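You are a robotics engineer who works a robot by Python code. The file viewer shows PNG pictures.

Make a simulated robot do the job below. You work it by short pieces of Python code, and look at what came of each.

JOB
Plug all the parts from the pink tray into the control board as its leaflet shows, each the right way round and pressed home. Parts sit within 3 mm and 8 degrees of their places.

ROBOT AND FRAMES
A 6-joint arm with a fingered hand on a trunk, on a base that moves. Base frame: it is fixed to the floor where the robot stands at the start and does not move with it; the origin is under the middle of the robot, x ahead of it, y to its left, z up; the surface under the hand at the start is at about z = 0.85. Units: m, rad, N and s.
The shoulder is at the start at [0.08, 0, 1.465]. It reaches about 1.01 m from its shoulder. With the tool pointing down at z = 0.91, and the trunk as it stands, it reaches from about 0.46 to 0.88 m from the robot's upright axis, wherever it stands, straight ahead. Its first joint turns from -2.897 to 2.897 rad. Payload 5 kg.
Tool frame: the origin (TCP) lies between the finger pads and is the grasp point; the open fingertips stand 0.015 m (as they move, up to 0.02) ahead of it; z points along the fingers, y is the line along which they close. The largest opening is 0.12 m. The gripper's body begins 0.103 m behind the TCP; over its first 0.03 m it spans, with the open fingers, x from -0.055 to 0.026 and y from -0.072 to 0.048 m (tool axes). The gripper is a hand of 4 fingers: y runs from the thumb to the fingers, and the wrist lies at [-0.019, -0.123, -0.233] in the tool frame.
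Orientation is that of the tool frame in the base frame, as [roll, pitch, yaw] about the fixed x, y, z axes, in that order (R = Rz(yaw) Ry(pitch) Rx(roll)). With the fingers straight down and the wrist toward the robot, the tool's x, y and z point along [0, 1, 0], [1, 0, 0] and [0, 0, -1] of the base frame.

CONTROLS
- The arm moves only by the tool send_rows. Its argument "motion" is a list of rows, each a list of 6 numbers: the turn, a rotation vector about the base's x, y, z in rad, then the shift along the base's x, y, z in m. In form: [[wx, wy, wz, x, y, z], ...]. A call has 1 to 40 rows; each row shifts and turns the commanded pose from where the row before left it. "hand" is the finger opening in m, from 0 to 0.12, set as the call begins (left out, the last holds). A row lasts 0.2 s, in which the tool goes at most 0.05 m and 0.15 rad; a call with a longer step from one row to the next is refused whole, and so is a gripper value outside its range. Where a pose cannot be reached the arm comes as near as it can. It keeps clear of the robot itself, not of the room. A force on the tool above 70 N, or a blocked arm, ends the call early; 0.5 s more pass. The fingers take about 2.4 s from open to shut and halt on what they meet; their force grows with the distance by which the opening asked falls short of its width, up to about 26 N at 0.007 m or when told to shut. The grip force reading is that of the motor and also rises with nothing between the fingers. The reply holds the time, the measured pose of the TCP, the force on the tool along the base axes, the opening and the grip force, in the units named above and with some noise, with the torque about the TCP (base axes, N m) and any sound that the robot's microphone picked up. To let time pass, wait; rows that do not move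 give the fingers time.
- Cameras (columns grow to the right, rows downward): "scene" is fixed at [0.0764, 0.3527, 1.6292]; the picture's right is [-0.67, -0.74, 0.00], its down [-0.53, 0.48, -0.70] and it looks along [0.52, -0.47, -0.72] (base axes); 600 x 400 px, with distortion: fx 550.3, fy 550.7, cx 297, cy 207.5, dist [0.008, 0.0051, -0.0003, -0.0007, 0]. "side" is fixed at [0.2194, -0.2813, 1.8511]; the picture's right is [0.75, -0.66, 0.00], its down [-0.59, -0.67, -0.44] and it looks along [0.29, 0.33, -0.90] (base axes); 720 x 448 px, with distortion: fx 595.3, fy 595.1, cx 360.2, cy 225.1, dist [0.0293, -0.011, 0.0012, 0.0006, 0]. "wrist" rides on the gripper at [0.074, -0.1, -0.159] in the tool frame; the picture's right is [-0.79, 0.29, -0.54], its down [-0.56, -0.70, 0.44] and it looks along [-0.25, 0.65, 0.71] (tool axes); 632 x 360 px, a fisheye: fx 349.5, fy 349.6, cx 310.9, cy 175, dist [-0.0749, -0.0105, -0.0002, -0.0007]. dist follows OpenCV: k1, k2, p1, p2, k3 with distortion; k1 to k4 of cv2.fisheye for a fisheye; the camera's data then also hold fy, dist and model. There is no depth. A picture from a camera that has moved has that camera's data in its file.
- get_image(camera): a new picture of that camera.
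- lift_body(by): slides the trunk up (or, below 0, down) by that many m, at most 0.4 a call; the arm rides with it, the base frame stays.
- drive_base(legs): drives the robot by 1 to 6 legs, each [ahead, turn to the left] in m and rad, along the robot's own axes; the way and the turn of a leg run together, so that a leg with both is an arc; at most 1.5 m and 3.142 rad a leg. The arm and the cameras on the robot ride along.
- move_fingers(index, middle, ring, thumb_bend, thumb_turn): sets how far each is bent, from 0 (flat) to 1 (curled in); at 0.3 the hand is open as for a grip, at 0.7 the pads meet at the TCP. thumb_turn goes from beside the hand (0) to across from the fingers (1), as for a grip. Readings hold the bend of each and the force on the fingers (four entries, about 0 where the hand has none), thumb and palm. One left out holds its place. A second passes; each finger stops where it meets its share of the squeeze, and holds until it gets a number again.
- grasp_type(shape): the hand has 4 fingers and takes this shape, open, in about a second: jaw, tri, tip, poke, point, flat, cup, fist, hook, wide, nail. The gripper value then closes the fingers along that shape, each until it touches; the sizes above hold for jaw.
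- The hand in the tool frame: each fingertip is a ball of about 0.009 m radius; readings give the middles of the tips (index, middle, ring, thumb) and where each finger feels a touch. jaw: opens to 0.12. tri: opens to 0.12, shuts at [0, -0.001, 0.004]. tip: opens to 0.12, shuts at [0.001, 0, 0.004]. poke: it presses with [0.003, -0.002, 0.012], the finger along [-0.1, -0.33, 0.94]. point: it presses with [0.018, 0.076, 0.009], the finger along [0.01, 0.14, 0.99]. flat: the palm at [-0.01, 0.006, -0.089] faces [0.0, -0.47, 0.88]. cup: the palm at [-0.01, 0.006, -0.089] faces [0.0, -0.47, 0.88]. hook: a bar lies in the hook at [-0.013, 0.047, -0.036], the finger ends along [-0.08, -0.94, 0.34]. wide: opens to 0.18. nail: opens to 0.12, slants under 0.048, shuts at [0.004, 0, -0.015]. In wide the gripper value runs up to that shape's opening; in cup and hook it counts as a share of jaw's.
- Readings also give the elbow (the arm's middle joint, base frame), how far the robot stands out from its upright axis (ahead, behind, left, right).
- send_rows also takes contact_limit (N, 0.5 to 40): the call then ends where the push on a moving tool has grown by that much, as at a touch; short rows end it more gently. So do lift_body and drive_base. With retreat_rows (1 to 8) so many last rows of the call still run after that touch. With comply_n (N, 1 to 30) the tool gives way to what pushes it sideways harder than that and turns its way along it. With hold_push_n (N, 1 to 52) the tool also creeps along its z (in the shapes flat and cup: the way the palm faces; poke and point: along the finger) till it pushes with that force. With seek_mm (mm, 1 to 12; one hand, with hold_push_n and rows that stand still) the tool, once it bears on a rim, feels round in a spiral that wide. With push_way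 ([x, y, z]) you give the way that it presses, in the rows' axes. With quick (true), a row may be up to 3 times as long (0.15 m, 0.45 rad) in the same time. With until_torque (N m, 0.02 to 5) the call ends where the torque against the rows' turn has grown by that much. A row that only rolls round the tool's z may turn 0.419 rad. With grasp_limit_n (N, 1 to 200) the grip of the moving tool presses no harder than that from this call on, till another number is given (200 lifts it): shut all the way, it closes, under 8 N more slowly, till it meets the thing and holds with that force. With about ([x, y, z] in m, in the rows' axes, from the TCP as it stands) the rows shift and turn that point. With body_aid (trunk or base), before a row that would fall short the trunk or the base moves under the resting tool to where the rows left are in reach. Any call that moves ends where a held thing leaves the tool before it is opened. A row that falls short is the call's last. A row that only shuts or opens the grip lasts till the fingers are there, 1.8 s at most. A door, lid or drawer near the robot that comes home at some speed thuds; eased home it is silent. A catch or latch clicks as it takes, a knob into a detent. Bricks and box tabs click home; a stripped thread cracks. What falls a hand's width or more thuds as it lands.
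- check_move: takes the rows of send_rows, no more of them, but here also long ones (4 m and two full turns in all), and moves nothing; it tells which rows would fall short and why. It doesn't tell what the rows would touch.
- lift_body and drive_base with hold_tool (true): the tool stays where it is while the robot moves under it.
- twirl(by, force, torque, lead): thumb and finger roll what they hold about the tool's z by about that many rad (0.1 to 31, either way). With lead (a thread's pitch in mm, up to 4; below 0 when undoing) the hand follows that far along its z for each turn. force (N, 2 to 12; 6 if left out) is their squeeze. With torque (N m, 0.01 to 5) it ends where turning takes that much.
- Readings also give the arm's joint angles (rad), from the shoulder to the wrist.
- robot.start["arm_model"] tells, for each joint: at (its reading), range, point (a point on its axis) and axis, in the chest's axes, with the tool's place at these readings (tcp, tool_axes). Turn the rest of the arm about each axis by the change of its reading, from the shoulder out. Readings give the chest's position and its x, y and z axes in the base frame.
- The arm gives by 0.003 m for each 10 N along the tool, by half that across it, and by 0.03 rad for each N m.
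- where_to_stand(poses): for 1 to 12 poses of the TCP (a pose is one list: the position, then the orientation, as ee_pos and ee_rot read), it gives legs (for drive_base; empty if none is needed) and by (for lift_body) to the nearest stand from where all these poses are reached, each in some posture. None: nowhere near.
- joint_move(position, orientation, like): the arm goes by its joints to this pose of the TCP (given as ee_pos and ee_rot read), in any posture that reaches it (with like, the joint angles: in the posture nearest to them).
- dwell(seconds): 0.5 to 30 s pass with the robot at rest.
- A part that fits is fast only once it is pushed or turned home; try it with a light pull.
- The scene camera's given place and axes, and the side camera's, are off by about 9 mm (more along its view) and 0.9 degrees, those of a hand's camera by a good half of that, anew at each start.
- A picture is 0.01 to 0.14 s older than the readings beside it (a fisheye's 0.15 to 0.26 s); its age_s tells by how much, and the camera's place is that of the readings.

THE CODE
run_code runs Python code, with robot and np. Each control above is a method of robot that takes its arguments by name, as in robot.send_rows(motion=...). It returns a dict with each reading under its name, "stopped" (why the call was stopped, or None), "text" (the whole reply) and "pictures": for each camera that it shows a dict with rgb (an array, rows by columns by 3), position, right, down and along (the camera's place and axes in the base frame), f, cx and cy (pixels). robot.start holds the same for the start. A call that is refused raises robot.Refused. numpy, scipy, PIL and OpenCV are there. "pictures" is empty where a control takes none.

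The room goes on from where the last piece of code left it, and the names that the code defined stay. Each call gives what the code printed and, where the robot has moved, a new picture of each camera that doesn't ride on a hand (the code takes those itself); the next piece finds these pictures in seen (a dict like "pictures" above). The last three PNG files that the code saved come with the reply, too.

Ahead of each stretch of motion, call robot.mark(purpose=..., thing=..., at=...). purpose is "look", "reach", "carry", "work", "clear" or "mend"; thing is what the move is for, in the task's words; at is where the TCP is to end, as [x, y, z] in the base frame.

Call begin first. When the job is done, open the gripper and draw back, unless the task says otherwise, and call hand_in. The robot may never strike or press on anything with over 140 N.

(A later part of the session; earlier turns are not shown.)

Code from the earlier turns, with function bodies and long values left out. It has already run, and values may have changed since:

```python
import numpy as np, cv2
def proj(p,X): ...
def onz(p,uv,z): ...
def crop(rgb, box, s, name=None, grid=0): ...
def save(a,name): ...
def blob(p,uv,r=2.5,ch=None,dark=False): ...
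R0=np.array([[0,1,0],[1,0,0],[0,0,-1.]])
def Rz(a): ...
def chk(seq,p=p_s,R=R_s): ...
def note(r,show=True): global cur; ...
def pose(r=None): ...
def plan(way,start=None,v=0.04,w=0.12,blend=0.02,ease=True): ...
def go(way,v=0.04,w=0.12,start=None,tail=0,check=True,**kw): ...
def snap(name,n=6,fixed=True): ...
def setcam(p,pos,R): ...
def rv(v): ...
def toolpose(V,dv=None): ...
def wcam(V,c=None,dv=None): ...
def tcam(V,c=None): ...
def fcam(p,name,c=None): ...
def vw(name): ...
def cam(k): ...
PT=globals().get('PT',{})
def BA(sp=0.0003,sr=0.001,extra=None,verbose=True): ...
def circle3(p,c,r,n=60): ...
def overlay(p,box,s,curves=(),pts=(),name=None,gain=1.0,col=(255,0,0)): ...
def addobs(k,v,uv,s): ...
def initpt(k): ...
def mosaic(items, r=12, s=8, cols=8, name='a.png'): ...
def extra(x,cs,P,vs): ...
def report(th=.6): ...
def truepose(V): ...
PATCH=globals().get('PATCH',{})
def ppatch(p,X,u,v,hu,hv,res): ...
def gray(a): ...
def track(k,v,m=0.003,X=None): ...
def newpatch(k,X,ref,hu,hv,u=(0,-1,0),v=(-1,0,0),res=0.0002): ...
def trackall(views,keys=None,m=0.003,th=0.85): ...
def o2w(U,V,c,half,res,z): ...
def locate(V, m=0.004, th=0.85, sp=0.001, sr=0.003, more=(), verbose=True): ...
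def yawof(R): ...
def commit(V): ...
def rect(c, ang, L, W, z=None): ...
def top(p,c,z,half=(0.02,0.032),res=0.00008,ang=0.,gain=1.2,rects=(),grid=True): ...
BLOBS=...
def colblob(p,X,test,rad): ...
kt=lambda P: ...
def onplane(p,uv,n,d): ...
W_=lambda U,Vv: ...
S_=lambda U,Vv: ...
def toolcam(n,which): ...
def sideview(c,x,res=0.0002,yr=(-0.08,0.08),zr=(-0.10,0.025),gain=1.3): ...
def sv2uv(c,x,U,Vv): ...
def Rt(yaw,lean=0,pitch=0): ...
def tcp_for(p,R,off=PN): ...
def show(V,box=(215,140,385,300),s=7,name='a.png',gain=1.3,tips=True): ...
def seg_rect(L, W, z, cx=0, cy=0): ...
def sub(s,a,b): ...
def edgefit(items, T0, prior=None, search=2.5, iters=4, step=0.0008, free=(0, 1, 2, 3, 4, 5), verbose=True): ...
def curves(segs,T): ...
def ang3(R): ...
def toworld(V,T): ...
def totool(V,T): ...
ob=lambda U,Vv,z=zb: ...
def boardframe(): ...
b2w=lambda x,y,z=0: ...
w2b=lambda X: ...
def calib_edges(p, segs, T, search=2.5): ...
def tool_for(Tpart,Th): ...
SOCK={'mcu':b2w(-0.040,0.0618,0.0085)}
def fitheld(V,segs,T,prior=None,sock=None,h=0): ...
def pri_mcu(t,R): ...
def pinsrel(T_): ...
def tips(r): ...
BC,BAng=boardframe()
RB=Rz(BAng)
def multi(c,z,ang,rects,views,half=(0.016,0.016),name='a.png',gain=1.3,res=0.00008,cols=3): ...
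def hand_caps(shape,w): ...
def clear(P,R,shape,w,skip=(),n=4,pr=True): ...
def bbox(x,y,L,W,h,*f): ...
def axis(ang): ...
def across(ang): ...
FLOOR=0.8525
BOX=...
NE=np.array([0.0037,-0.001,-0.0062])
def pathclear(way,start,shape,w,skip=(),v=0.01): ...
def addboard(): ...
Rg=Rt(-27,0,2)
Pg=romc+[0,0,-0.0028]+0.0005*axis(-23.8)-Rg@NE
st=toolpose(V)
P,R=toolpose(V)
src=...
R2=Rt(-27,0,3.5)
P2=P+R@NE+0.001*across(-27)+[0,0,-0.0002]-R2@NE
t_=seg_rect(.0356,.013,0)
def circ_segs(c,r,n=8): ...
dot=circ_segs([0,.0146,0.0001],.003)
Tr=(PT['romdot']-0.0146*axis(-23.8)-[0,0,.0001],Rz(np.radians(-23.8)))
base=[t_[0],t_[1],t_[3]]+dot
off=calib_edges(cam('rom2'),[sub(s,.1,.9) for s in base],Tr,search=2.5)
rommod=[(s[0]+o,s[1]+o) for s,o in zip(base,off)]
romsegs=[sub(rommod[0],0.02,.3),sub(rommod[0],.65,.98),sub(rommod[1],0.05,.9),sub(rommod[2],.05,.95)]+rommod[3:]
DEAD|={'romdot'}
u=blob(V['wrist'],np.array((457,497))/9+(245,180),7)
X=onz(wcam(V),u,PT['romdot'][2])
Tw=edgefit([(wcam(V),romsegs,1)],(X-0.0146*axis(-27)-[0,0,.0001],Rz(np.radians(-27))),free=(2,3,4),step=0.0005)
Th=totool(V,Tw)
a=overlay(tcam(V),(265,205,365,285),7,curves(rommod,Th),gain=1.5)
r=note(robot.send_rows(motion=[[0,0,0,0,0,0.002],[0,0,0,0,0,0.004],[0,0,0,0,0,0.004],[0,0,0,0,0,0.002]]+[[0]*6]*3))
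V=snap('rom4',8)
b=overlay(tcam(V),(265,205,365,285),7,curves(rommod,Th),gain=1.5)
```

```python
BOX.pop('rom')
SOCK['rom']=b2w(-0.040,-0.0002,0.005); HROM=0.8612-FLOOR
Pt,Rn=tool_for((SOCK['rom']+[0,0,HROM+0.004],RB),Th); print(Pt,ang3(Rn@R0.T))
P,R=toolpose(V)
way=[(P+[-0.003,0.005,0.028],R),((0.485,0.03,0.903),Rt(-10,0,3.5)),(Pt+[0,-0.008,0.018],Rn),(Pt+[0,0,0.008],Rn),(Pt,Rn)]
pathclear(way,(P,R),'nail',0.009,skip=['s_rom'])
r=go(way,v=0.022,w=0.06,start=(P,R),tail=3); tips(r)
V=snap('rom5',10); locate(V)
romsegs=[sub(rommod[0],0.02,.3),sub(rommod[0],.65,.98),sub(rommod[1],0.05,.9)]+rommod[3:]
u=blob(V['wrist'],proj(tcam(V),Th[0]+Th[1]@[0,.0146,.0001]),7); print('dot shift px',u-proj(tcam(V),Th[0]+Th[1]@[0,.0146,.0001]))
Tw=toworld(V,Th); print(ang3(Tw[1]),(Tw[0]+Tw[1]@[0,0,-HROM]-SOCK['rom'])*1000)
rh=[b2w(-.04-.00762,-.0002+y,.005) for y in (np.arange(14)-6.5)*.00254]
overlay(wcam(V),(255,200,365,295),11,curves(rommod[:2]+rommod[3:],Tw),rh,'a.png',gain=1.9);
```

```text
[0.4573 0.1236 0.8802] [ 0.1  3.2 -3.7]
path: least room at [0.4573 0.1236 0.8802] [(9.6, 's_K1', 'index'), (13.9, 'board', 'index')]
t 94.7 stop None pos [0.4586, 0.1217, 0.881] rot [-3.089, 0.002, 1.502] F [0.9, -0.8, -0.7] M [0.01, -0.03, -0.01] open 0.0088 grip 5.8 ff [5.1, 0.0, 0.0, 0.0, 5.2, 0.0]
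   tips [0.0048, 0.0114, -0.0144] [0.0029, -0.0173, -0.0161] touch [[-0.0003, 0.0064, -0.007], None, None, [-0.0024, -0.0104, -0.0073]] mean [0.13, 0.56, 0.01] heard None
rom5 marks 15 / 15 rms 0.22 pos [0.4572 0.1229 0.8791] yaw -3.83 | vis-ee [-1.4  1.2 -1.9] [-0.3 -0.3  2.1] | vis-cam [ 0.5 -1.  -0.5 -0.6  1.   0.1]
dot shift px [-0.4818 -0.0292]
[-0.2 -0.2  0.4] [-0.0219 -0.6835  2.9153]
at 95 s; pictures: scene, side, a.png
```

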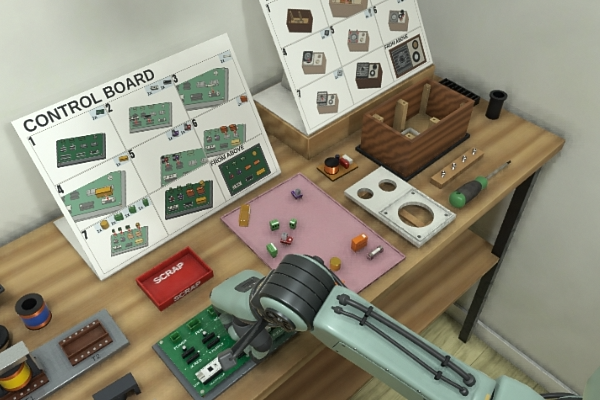

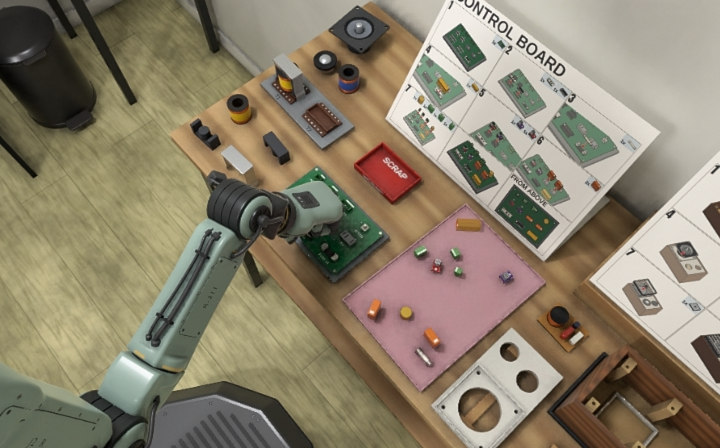

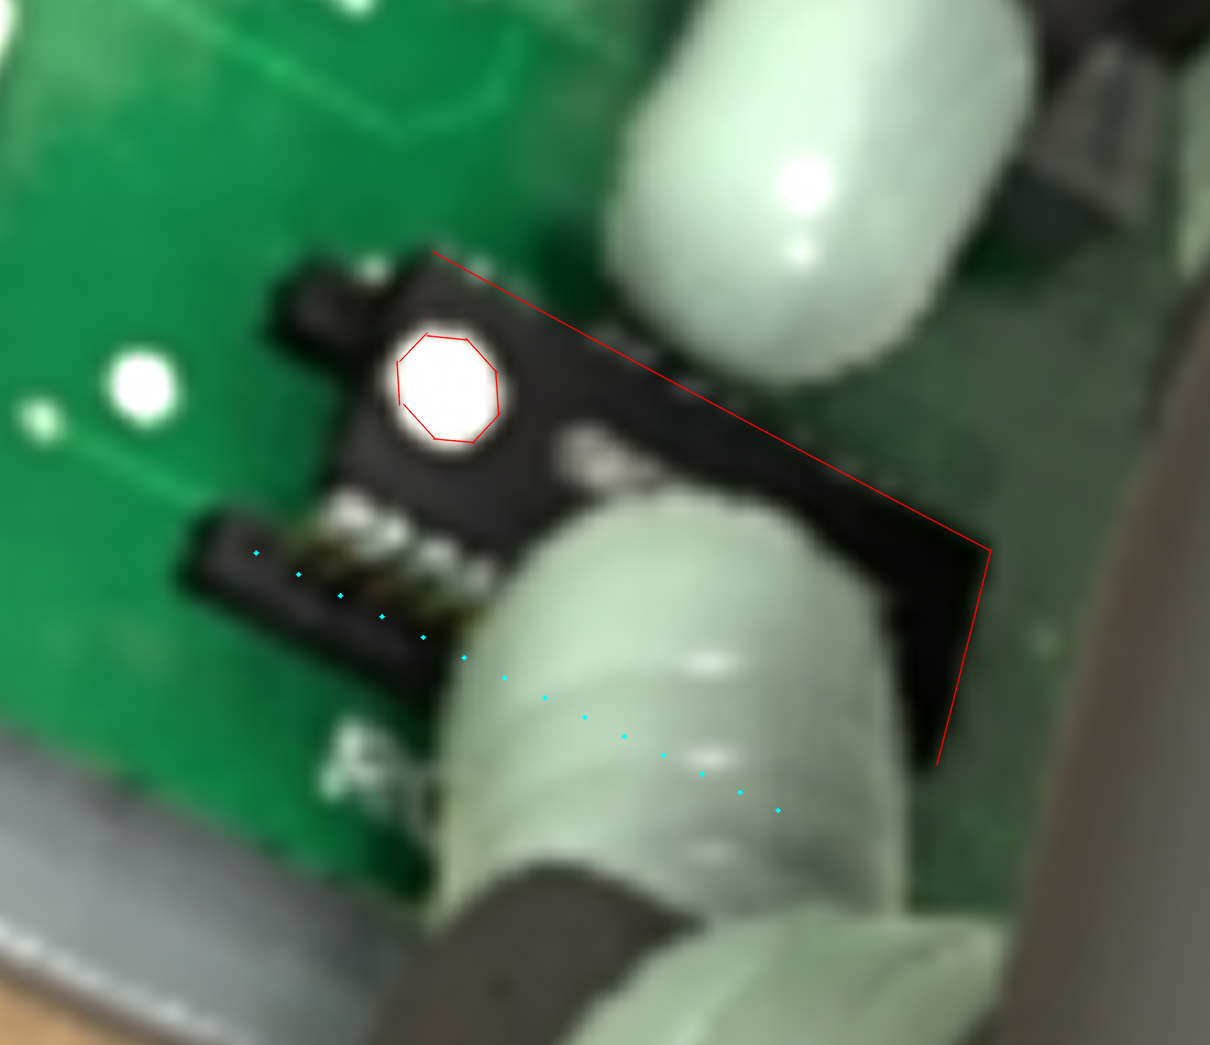

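```python
robot.mark(purpose='work',thing='ROM chip into its socket',at=[0.457,0.1235,0.873])
r=note(robot.send_rows(motion=[[0,0,0,0,0.0005,-0.0008]]+[[0,0,0,0,0,-0.001]]*7+[[0]*6]*2,contact_limit=3.5)); tips(r)
V=snap('rom6',10); locate(V)
u0=proj(tcam(V),Th[0]+Th[1]@[0,.0146,.0001]); print('dot shift px',blob(V['wrist'],u0,7)-u0)
Tw=toworld(V,Th); print(ang3(Tw[1]),(Tw[0]+Tw[1]@[0,0,-HROM]-SOCK['rom'])*1000)
overlay(wcam(V),(255,200,365,295),11,curves(rommod[:2]+rommod[3:],Tw),rh,'a.png',gain=1.9);
```

```text
t 96.9 stop None pos [0.4591, 0.1226, 0.8734] rot [-3.089, 0.002, 1.502] F [-0.2, -0.5, 1.3] M [0.0, -0.02, 0.0] open 0.0088 grip 6.3 ff [5.4, 0.1, 0.0, 0.0, 5.4, 0.1]
   tips [0.0048, 0.0114, -0.0144] [0.0026, -0.0176, -0.0169] touch [[0.0003, 0.0058, -0.0067], None, None, [-0.0016, -0.01, -0.0069]] mean [-0.52, -0.01, 0.88] heard None
rom6 marks 14 / 14 rms 0.24 pos [0.4577 0.1231 0.8715] yaw -3.85 | vis-ee [-1.4  0.5 -1.9] [-0.8 -1.5  1.7] | vis-cam [ 0.   0.2  0.1 -1.   0.8 -0.4]
dot shift px [-0.2568 -0.401 ]
[-0.3 -0.3  0.4] [ 0.4955 -0.451  -4.644 ]
at 97 s; pictures: scene, side, a.png
```

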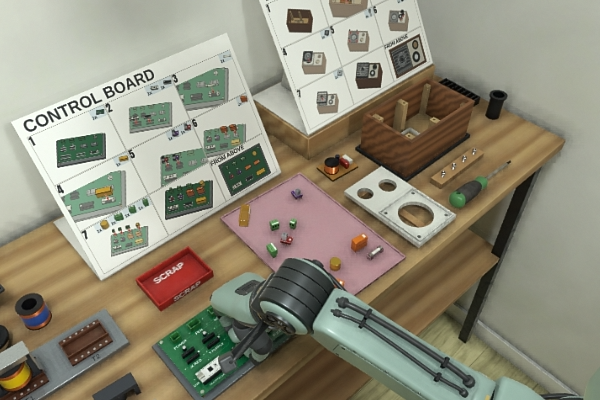

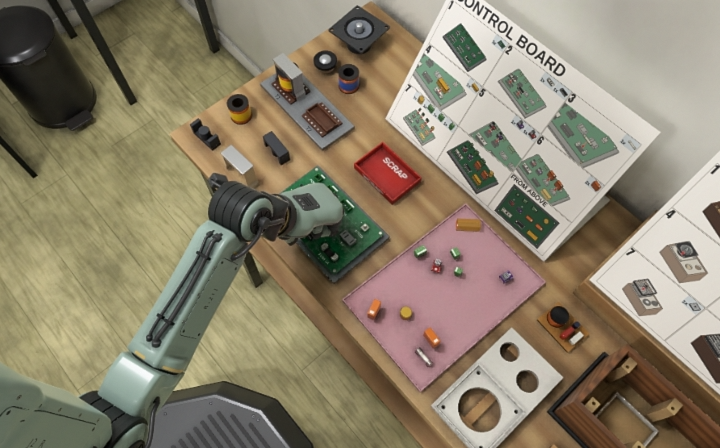

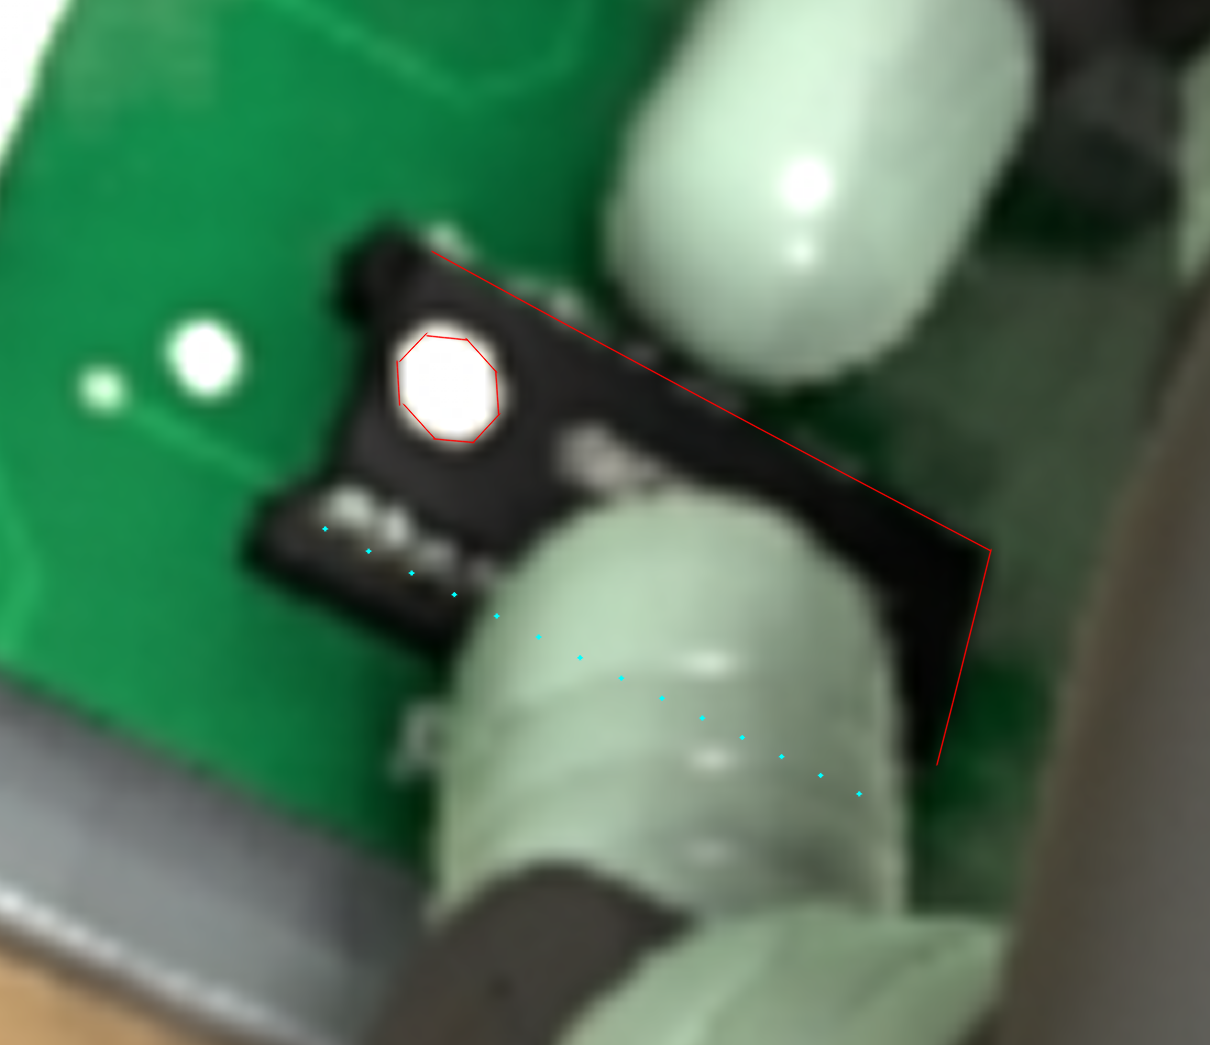

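```python
r=note(robot.send_rows(motion=[[0,0,0,-0.0002,0,0]]+[[0]*6]*7,hand=0.0,grasp_limit_n=15,hold_push_n=16,push_way=[0,0,-1])); tips(r)
V=snap('rom7',10); locate(V)
u0=proj(tcam(V),Th[0]+Th[1]@[0,.0146,.0001]); u=blob(V['wrist'],u0,8); print('dot shift px',u-u0)
Tw=toworld(V,Th); print(ang3(Tw[1]),(Tw[0]+Tw[1]@[0,0,-HROM]-SOCK['rom'])*1000)
print('dot on row axis',(w2b(onplane(wcam(V),u,RB[:,0],RB[:,0]@SOCK['rom']))-[-.04,-.0002,.005])*1000)
overlay(wcam(V),(255,200,365,295),11,curves(rommod[:2]+rommod[3:],Tw),rh,'a.png',gain=1.9);
```

```text
t 98.7 stop None pos [0.4594, 0.1214, 0.8727] rot [-3.1, 0.0, 1.5] F [-2.2, -1.3, 14.7] M [0.01, -0.09, -0.06] open 0.0097 grip 14.8 ff [18.1, 0.0, 0.0, 0.1, 16.6, 0.0]
   tips [0.0062, 0.0127, -0.0146] [0.0033, -0.0174, -0.0171] touch [[-0.0004, 0.0047, -0.0075], None, None, [-0.0009, -0.0112, -0.0071]] mean [-2.07, -0.97, 15.34] heard snap
rom7 marks 14 / 14 rms 0.23 pos [0.458  0.1226 0.8708] yaw -3.97 | vis-ee [-1.4  1.2 -1.9] [ 1.3 -0.5  1.4] | vis-cam [-0.3  0.2 -0.5  0.2  0.  -0. ]
dot shift px [-0.5396 -0.8619]
[-0.1 -0.9  0.3] [ 0.7443 -0.9588 -5.4254]
dot on row axis [-0.     14.8281  5.1658]
at 99 s; pictures: scene, side, a.png
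```

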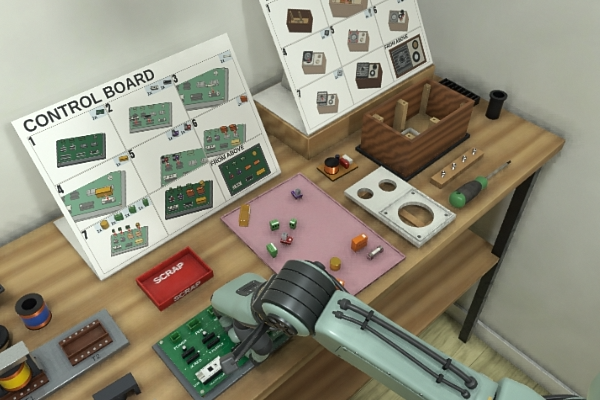

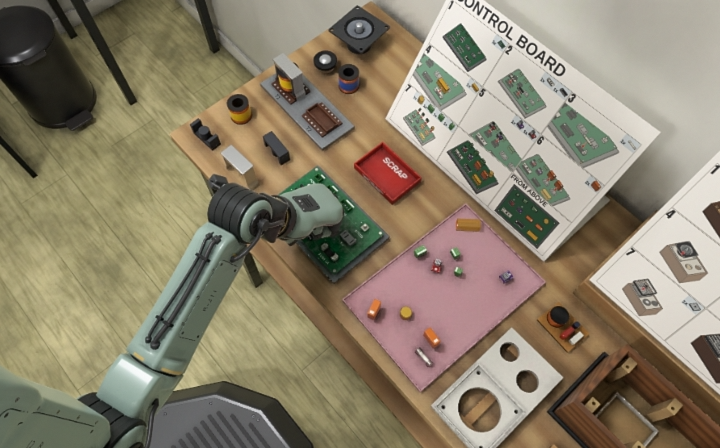

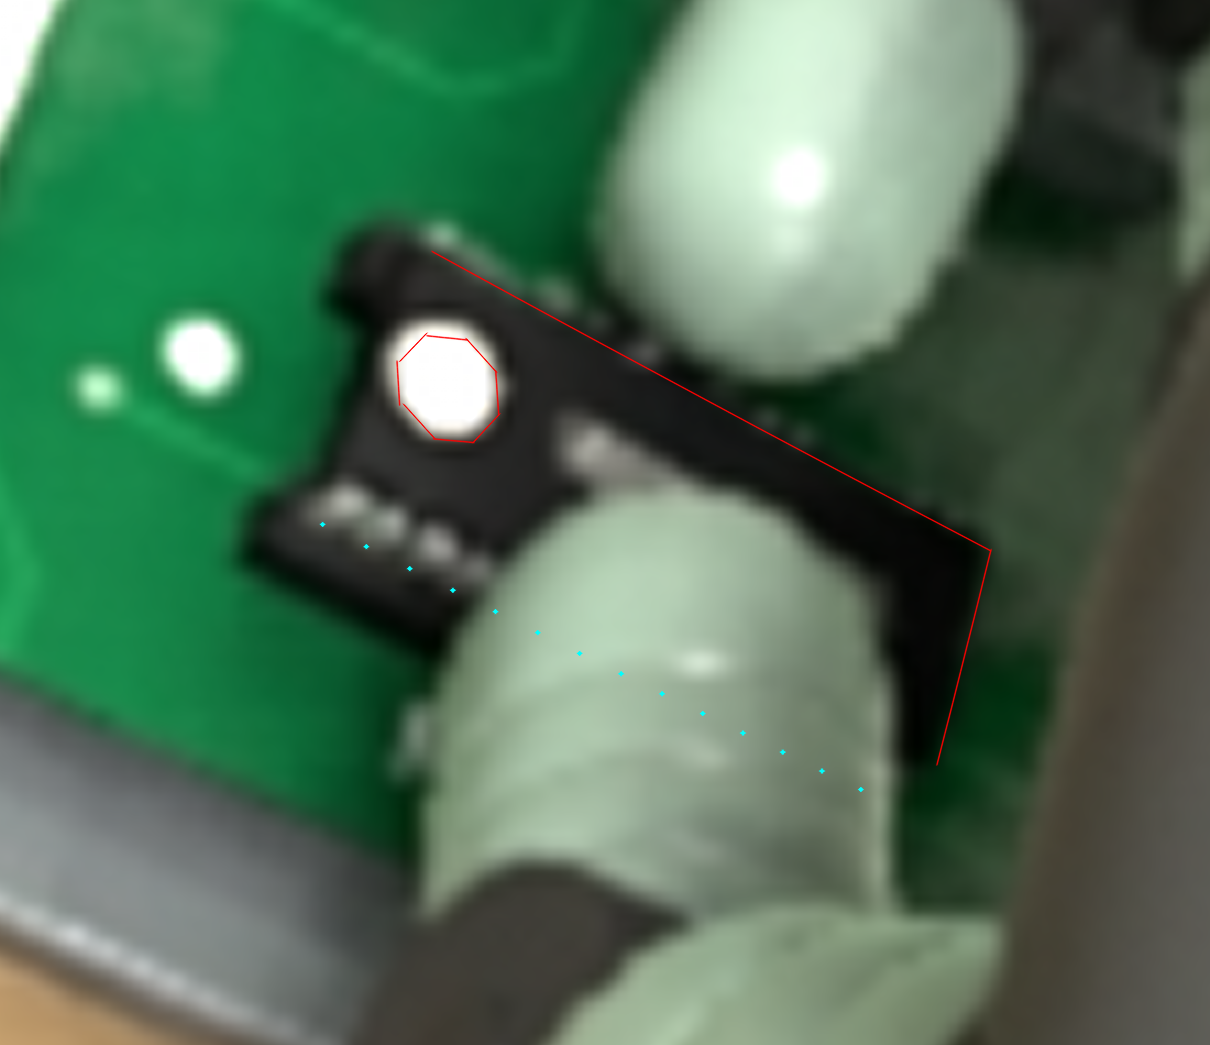

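```python
BOX['s_rom']=bbox(-.04,0,.037,.019,.0097)
fc=np.array([0.4565,-0.1765,0.856])
multi(fc,0.8565,-1,[(.032,.0064)],['in1','start','scene','side','rom5.scene','rom5.side'],half=(0.013,0.028),name='a.png',cols=2,res=0.00008)
multi(b2w(-.04,-.06),BC[2]+.013,np.degrees(BAng),[(.032,.0064)],['in2b','mcu_pre','nail29','mcu_t5','scene','side'],half=(0.015,0.028),name='b.png',cols=2,gain=1.5)
ims=[]
for n,rr in [('in1',24),('mcu_pre',34),('nail29',34)]:
    u=proj(cam(n),fc if n=='in1' else b2w(-.04,-.06,.006)); ims.append(cv2.resize(crop(cam(n)['f32']*1.5,(u[0]-rr,u[1]-rr,u[0]+rr,u[1]+rr),520/2/rr),(520,520)))
save(np.hstack(ims),'c.png')
```

```text
at 99 s; pictures: a.png, b.png, c.png
```

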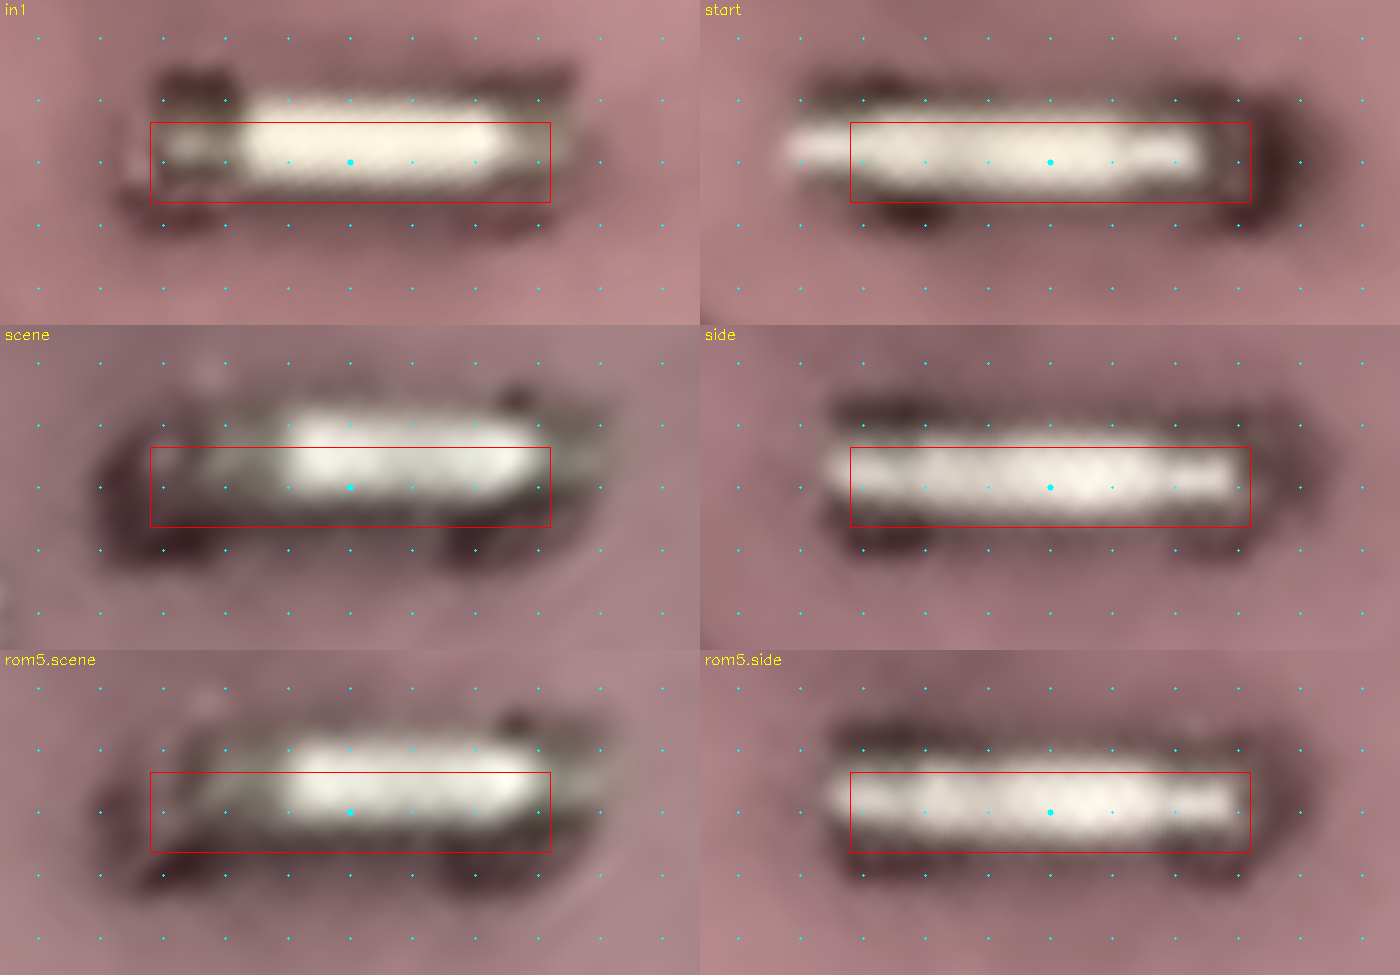

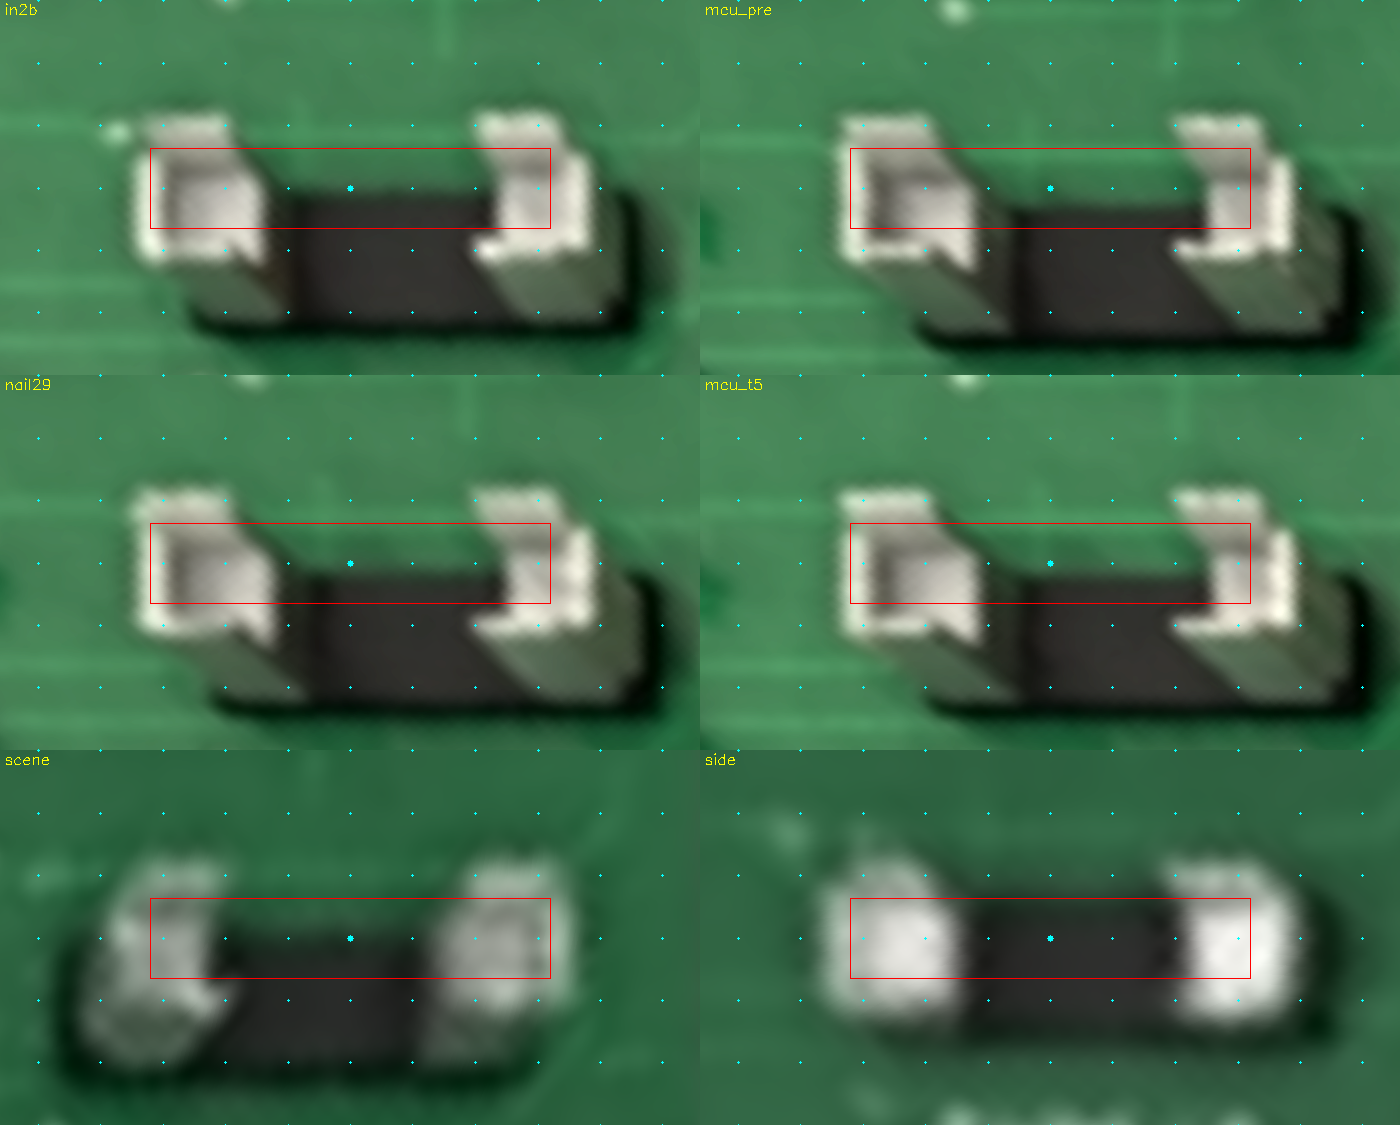

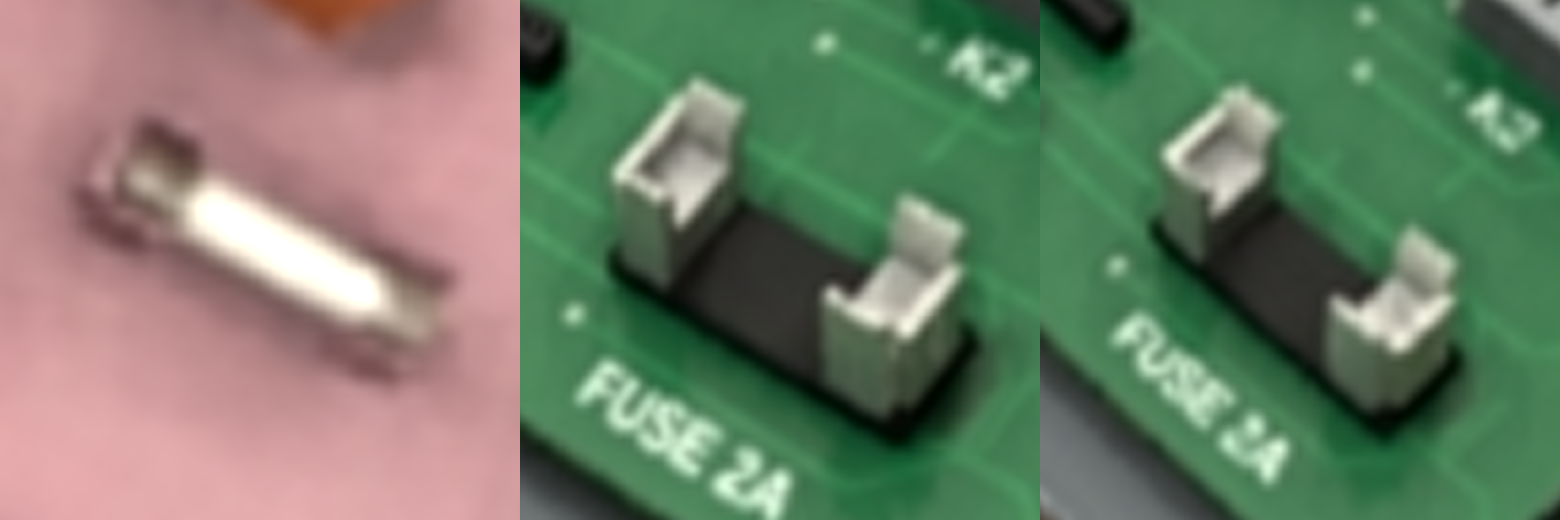

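```python
robot.mark(purpose='clear',thing='ROM chip',at=[0.458,0.123,0.895])
P,R=toolpose(V)
r=note(robot.send_rows(motion=[[0,0,0,0,0,0.0022]]*2))
r=note(robot.send_rows(motion=[[0]*6],hand=0.02)); tips(r)
robot.mark(purpose='reach',thing='fuse',at=[0.456,-0.185,0.848])
st=(P+[-0.0006,0,0.0005],R); Rg=Rt(-13,0,0)
way=[(st[0]+[0,0,0.022],R),(st[0]+[0,-0.02,0.038],R),((0.452,-0.186,0.912),Rg)]
pathclear(way,st,'nail',0.02,skip=['s_rom'])
r=go(way,v=0.04,start=st,tail=4); tips(r)
V=snap('fuse1',10); locate(V)
crop(V['wrist']['f32']*1.2,(0,0,632,360),2.4,'a.png');
u=proj(wcam(V),fc); crop(V['wrist']['f32']*1.3,(u[0]-40,u[1]-35,u[0]+40,u[1]+35),14,'b.png');
```

```text
t 99.3 stop None pos [0.4592, 0.1216, 0.8731] rot [-3.096, 0.0, 1.498] F [0.6, -2.8, 8.2] M [0.01, -0.03, -0.03] open 0.009 grip 14.9 ff [14.8, 0.0, 0.0, 0.0, 13.7, 0.0]
t 101.7 stop None pos [0.4588, 0.1217, 0.8736] rot [-3.096, 0.0, 1.498] F [0.3, 0.2, 0.7] M [0.01, 0.02, 0.01] open 0.0205 grip 0.1 ff [0.0, 0.0, 0.0, 0.0, 0.1, 0.1]
   tips [0.0039, 0.02, -0.0148] [0.0026, -0.0207, -0.0159] touch None mean [-0.03, -0.21, -0.01] heard None
path: least room at [0.4574 0.1226 0.8812] [(9.6, 's_K1', 'index'), (14.9, 'board', 'index')]
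t 104.7 stop None pos [0.4553, -0.1852, 0.9097] rot [-3.13, 0.005, 1.349] F [0.1, -0.1, 0.1] M [-0.02, -0.01, 0.04] open 0.0205 grip 0.0 ff [0.1, 0.1, 0.1, 0.0, 0.1, 0.0]
   tips [0.0039, 0.02, -0.0148] [0.0026, -0.0207, -0.0159] touch None mean [-0.32, -0.05, -0.04] heard None
fuse1 marks 4 / 4 rms 0.07 pos [ 0.4536 -0.1854  0.9095] yaw -12.57 | vis-ee [-1.7 -0.2 -0.2] [-0.5  0.4  2.5] | vis-cam [-0.4  0.5 -1.7  0.9  1.2 -0.3]
at 105 s; pictures: scene, side, a.png, b.png
```

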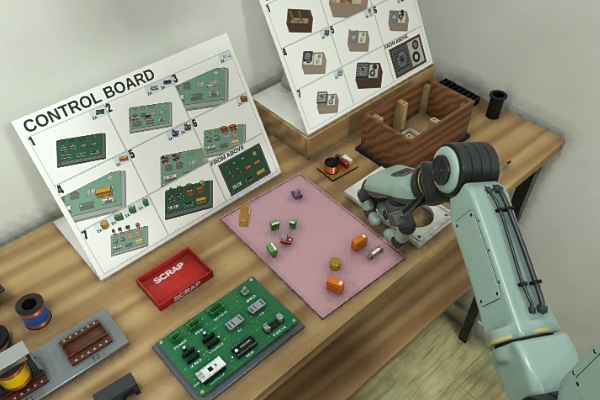

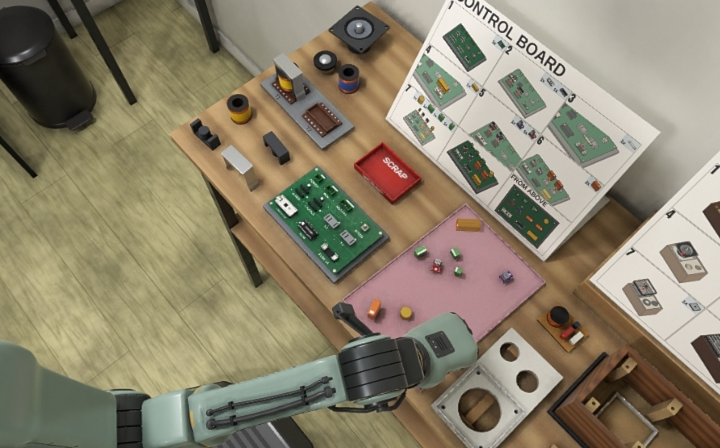

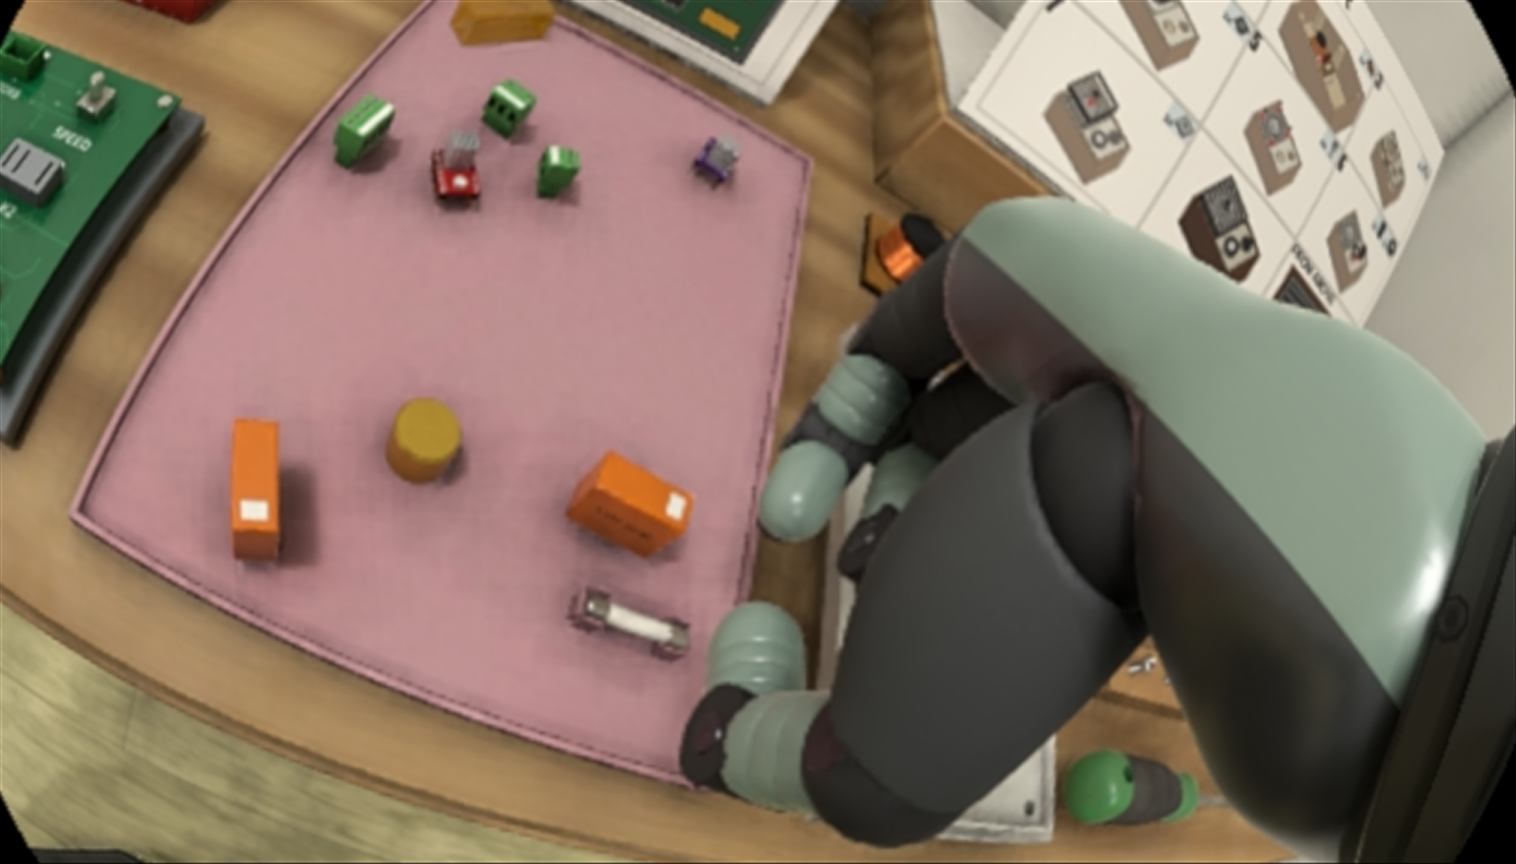

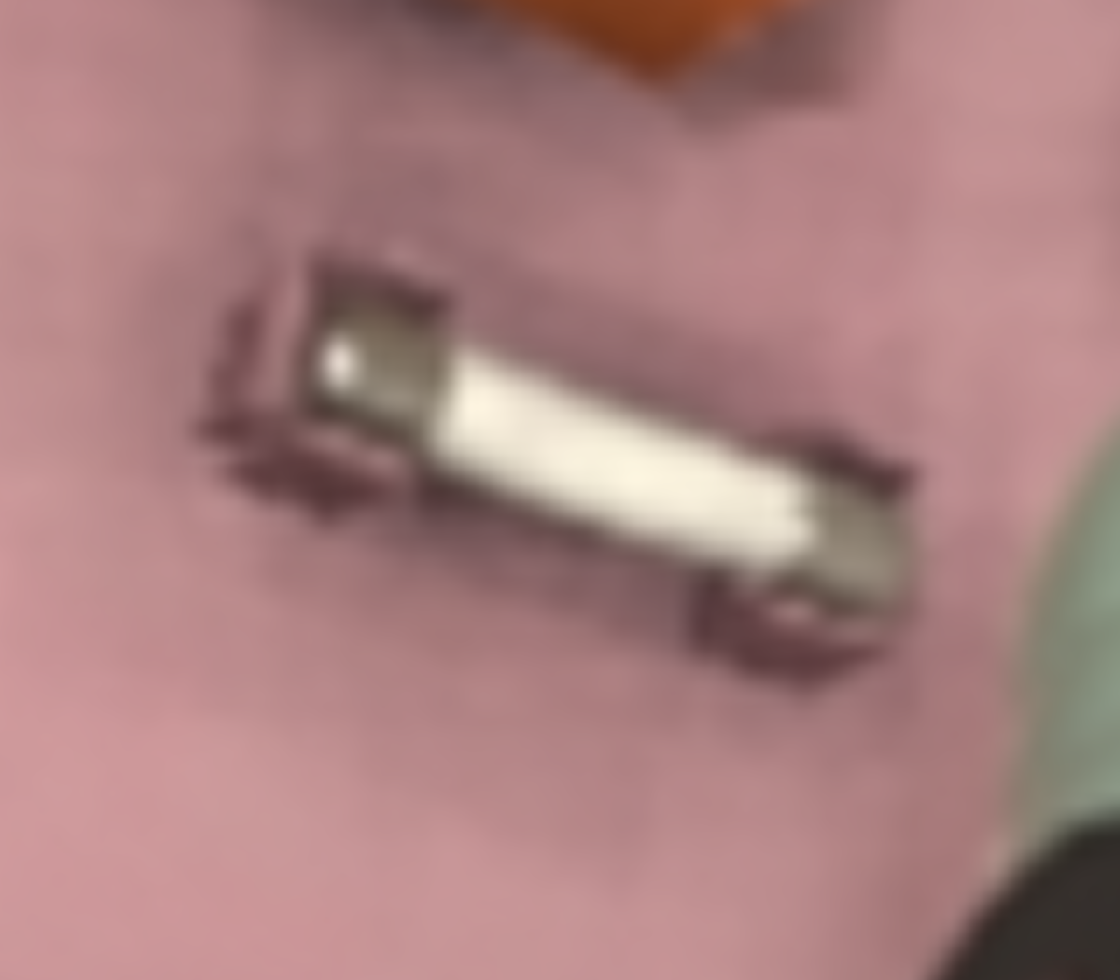

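```python
import inspect
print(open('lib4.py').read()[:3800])
for k,v in BOX.items(): print(k,[round(x,4) if not isinstance(x,str) else x for x in v])
print(DEAD, list(PATCH), list(BLOBS))
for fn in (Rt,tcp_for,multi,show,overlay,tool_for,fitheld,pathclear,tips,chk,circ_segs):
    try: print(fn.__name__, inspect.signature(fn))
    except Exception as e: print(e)
V=vw('fuse1')
show(V,(0,0,632,360),2,'a.png')
crop(V['side']['f32'],(0,0,720,448),1.8,'b.png'); crop(V['scene']['f32'],(0,0,600,400),2,'c.png')
```

```text
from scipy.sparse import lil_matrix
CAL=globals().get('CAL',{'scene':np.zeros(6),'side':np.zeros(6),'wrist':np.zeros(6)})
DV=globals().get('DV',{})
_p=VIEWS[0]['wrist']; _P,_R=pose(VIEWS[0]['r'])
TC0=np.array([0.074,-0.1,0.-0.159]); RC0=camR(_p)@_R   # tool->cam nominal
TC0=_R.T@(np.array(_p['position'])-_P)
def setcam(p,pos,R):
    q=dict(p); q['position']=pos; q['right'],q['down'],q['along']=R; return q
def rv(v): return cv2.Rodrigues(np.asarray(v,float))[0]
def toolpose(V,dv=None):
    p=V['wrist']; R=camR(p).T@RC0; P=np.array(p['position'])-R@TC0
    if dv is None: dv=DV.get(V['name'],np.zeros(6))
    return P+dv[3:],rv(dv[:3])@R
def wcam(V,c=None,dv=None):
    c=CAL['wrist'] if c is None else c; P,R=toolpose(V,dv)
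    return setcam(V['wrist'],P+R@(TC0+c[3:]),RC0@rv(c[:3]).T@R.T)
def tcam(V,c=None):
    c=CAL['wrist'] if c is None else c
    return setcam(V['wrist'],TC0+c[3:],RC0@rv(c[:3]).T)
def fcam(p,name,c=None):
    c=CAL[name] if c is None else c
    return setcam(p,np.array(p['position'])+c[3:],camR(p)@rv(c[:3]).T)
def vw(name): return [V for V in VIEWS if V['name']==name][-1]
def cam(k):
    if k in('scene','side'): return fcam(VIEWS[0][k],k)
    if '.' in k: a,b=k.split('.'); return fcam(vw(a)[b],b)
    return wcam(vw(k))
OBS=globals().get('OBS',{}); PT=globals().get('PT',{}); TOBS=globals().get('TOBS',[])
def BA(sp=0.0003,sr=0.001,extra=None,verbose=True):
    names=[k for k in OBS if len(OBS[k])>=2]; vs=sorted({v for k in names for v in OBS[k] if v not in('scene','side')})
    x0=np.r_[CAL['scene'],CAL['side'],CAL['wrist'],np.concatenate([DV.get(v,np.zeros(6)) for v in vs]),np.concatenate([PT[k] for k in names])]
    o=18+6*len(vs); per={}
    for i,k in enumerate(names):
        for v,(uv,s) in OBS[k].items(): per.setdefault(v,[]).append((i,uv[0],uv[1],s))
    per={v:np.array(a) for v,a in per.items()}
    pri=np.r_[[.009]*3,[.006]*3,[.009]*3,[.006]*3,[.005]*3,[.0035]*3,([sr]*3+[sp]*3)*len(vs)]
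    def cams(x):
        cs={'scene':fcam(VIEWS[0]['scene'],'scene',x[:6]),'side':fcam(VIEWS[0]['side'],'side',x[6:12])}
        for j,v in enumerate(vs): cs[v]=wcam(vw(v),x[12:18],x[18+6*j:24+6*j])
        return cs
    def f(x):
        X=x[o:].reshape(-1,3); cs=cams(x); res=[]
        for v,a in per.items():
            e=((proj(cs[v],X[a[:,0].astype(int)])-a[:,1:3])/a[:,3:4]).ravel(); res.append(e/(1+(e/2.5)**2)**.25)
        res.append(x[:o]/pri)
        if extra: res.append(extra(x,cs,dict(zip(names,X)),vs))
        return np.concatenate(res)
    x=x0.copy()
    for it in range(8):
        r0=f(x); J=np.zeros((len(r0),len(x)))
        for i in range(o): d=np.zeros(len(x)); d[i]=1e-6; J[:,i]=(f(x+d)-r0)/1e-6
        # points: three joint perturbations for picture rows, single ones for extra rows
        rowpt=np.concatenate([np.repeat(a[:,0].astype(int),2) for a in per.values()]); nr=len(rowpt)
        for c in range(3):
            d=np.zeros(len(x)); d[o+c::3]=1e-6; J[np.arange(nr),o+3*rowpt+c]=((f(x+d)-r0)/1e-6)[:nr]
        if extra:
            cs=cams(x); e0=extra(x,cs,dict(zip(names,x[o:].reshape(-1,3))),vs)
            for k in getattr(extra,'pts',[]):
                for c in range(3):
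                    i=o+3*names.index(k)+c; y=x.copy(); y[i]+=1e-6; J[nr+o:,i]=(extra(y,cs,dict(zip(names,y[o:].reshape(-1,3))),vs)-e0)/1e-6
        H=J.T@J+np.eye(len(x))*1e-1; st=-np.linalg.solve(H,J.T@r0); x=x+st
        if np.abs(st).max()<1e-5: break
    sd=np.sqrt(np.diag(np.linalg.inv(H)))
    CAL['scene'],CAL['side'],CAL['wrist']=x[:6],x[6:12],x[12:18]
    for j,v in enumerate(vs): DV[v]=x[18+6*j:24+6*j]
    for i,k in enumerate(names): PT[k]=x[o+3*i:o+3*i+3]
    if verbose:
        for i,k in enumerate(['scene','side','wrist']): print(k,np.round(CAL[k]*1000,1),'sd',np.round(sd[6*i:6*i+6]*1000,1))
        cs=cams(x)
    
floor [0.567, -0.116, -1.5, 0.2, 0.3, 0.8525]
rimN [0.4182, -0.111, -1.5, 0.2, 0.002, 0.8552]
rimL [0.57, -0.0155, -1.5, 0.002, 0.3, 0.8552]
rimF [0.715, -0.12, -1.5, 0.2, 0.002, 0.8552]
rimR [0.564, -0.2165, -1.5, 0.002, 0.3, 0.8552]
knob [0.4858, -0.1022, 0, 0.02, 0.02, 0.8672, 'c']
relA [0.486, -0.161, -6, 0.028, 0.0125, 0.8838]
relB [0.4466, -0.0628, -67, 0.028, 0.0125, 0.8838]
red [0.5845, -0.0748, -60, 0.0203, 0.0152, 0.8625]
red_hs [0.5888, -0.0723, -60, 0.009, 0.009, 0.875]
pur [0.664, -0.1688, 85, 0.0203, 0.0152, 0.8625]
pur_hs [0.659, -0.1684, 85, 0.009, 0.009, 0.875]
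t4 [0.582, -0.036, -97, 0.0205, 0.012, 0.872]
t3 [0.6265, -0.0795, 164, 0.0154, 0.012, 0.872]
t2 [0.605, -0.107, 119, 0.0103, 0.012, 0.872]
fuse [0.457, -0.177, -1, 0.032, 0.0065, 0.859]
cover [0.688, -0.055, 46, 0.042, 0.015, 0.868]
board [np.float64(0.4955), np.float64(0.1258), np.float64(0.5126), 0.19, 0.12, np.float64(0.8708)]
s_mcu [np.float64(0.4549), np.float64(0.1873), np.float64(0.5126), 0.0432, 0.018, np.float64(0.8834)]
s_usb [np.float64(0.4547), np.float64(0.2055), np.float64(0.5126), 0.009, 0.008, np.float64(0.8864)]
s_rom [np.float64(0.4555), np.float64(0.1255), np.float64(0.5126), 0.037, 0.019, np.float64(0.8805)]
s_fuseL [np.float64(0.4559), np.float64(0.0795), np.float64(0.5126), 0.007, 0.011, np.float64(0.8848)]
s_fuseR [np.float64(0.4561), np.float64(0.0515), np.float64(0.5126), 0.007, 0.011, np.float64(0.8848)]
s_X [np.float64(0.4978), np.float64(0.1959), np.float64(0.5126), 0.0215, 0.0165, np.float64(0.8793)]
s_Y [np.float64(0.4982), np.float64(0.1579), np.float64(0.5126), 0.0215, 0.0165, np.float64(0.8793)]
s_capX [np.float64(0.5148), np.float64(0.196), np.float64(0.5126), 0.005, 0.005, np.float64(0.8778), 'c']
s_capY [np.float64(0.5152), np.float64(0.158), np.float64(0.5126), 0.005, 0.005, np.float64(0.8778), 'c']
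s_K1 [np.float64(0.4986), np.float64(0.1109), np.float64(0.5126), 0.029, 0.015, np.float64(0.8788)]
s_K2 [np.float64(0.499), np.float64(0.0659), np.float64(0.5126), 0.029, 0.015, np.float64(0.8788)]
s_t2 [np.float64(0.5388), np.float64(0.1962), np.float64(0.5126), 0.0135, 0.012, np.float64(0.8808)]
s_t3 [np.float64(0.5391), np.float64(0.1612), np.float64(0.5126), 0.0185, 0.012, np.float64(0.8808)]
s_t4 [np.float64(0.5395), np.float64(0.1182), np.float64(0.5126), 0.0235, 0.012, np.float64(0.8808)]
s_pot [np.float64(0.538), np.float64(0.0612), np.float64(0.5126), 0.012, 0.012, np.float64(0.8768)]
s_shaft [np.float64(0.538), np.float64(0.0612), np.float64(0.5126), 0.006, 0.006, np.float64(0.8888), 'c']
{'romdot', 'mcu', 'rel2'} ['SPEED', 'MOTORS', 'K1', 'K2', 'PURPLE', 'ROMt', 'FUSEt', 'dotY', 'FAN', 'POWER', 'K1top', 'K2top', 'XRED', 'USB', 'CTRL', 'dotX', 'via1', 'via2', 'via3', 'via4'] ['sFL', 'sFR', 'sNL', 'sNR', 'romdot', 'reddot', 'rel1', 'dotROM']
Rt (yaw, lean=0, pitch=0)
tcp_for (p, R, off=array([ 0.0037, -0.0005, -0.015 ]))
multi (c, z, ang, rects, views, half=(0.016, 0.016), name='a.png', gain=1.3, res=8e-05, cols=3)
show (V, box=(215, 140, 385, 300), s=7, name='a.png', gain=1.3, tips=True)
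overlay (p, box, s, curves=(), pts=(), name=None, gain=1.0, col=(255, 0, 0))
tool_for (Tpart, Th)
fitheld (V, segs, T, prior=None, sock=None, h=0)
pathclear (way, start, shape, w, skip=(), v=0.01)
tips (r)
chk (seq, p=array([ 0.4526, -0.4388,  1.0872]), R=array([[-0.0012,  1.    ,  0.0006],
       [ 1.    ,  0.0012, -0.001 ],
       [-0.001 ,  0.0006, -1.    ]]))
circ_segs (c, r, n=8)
at 105 s; pictures: a.png, b.png, c.png
```

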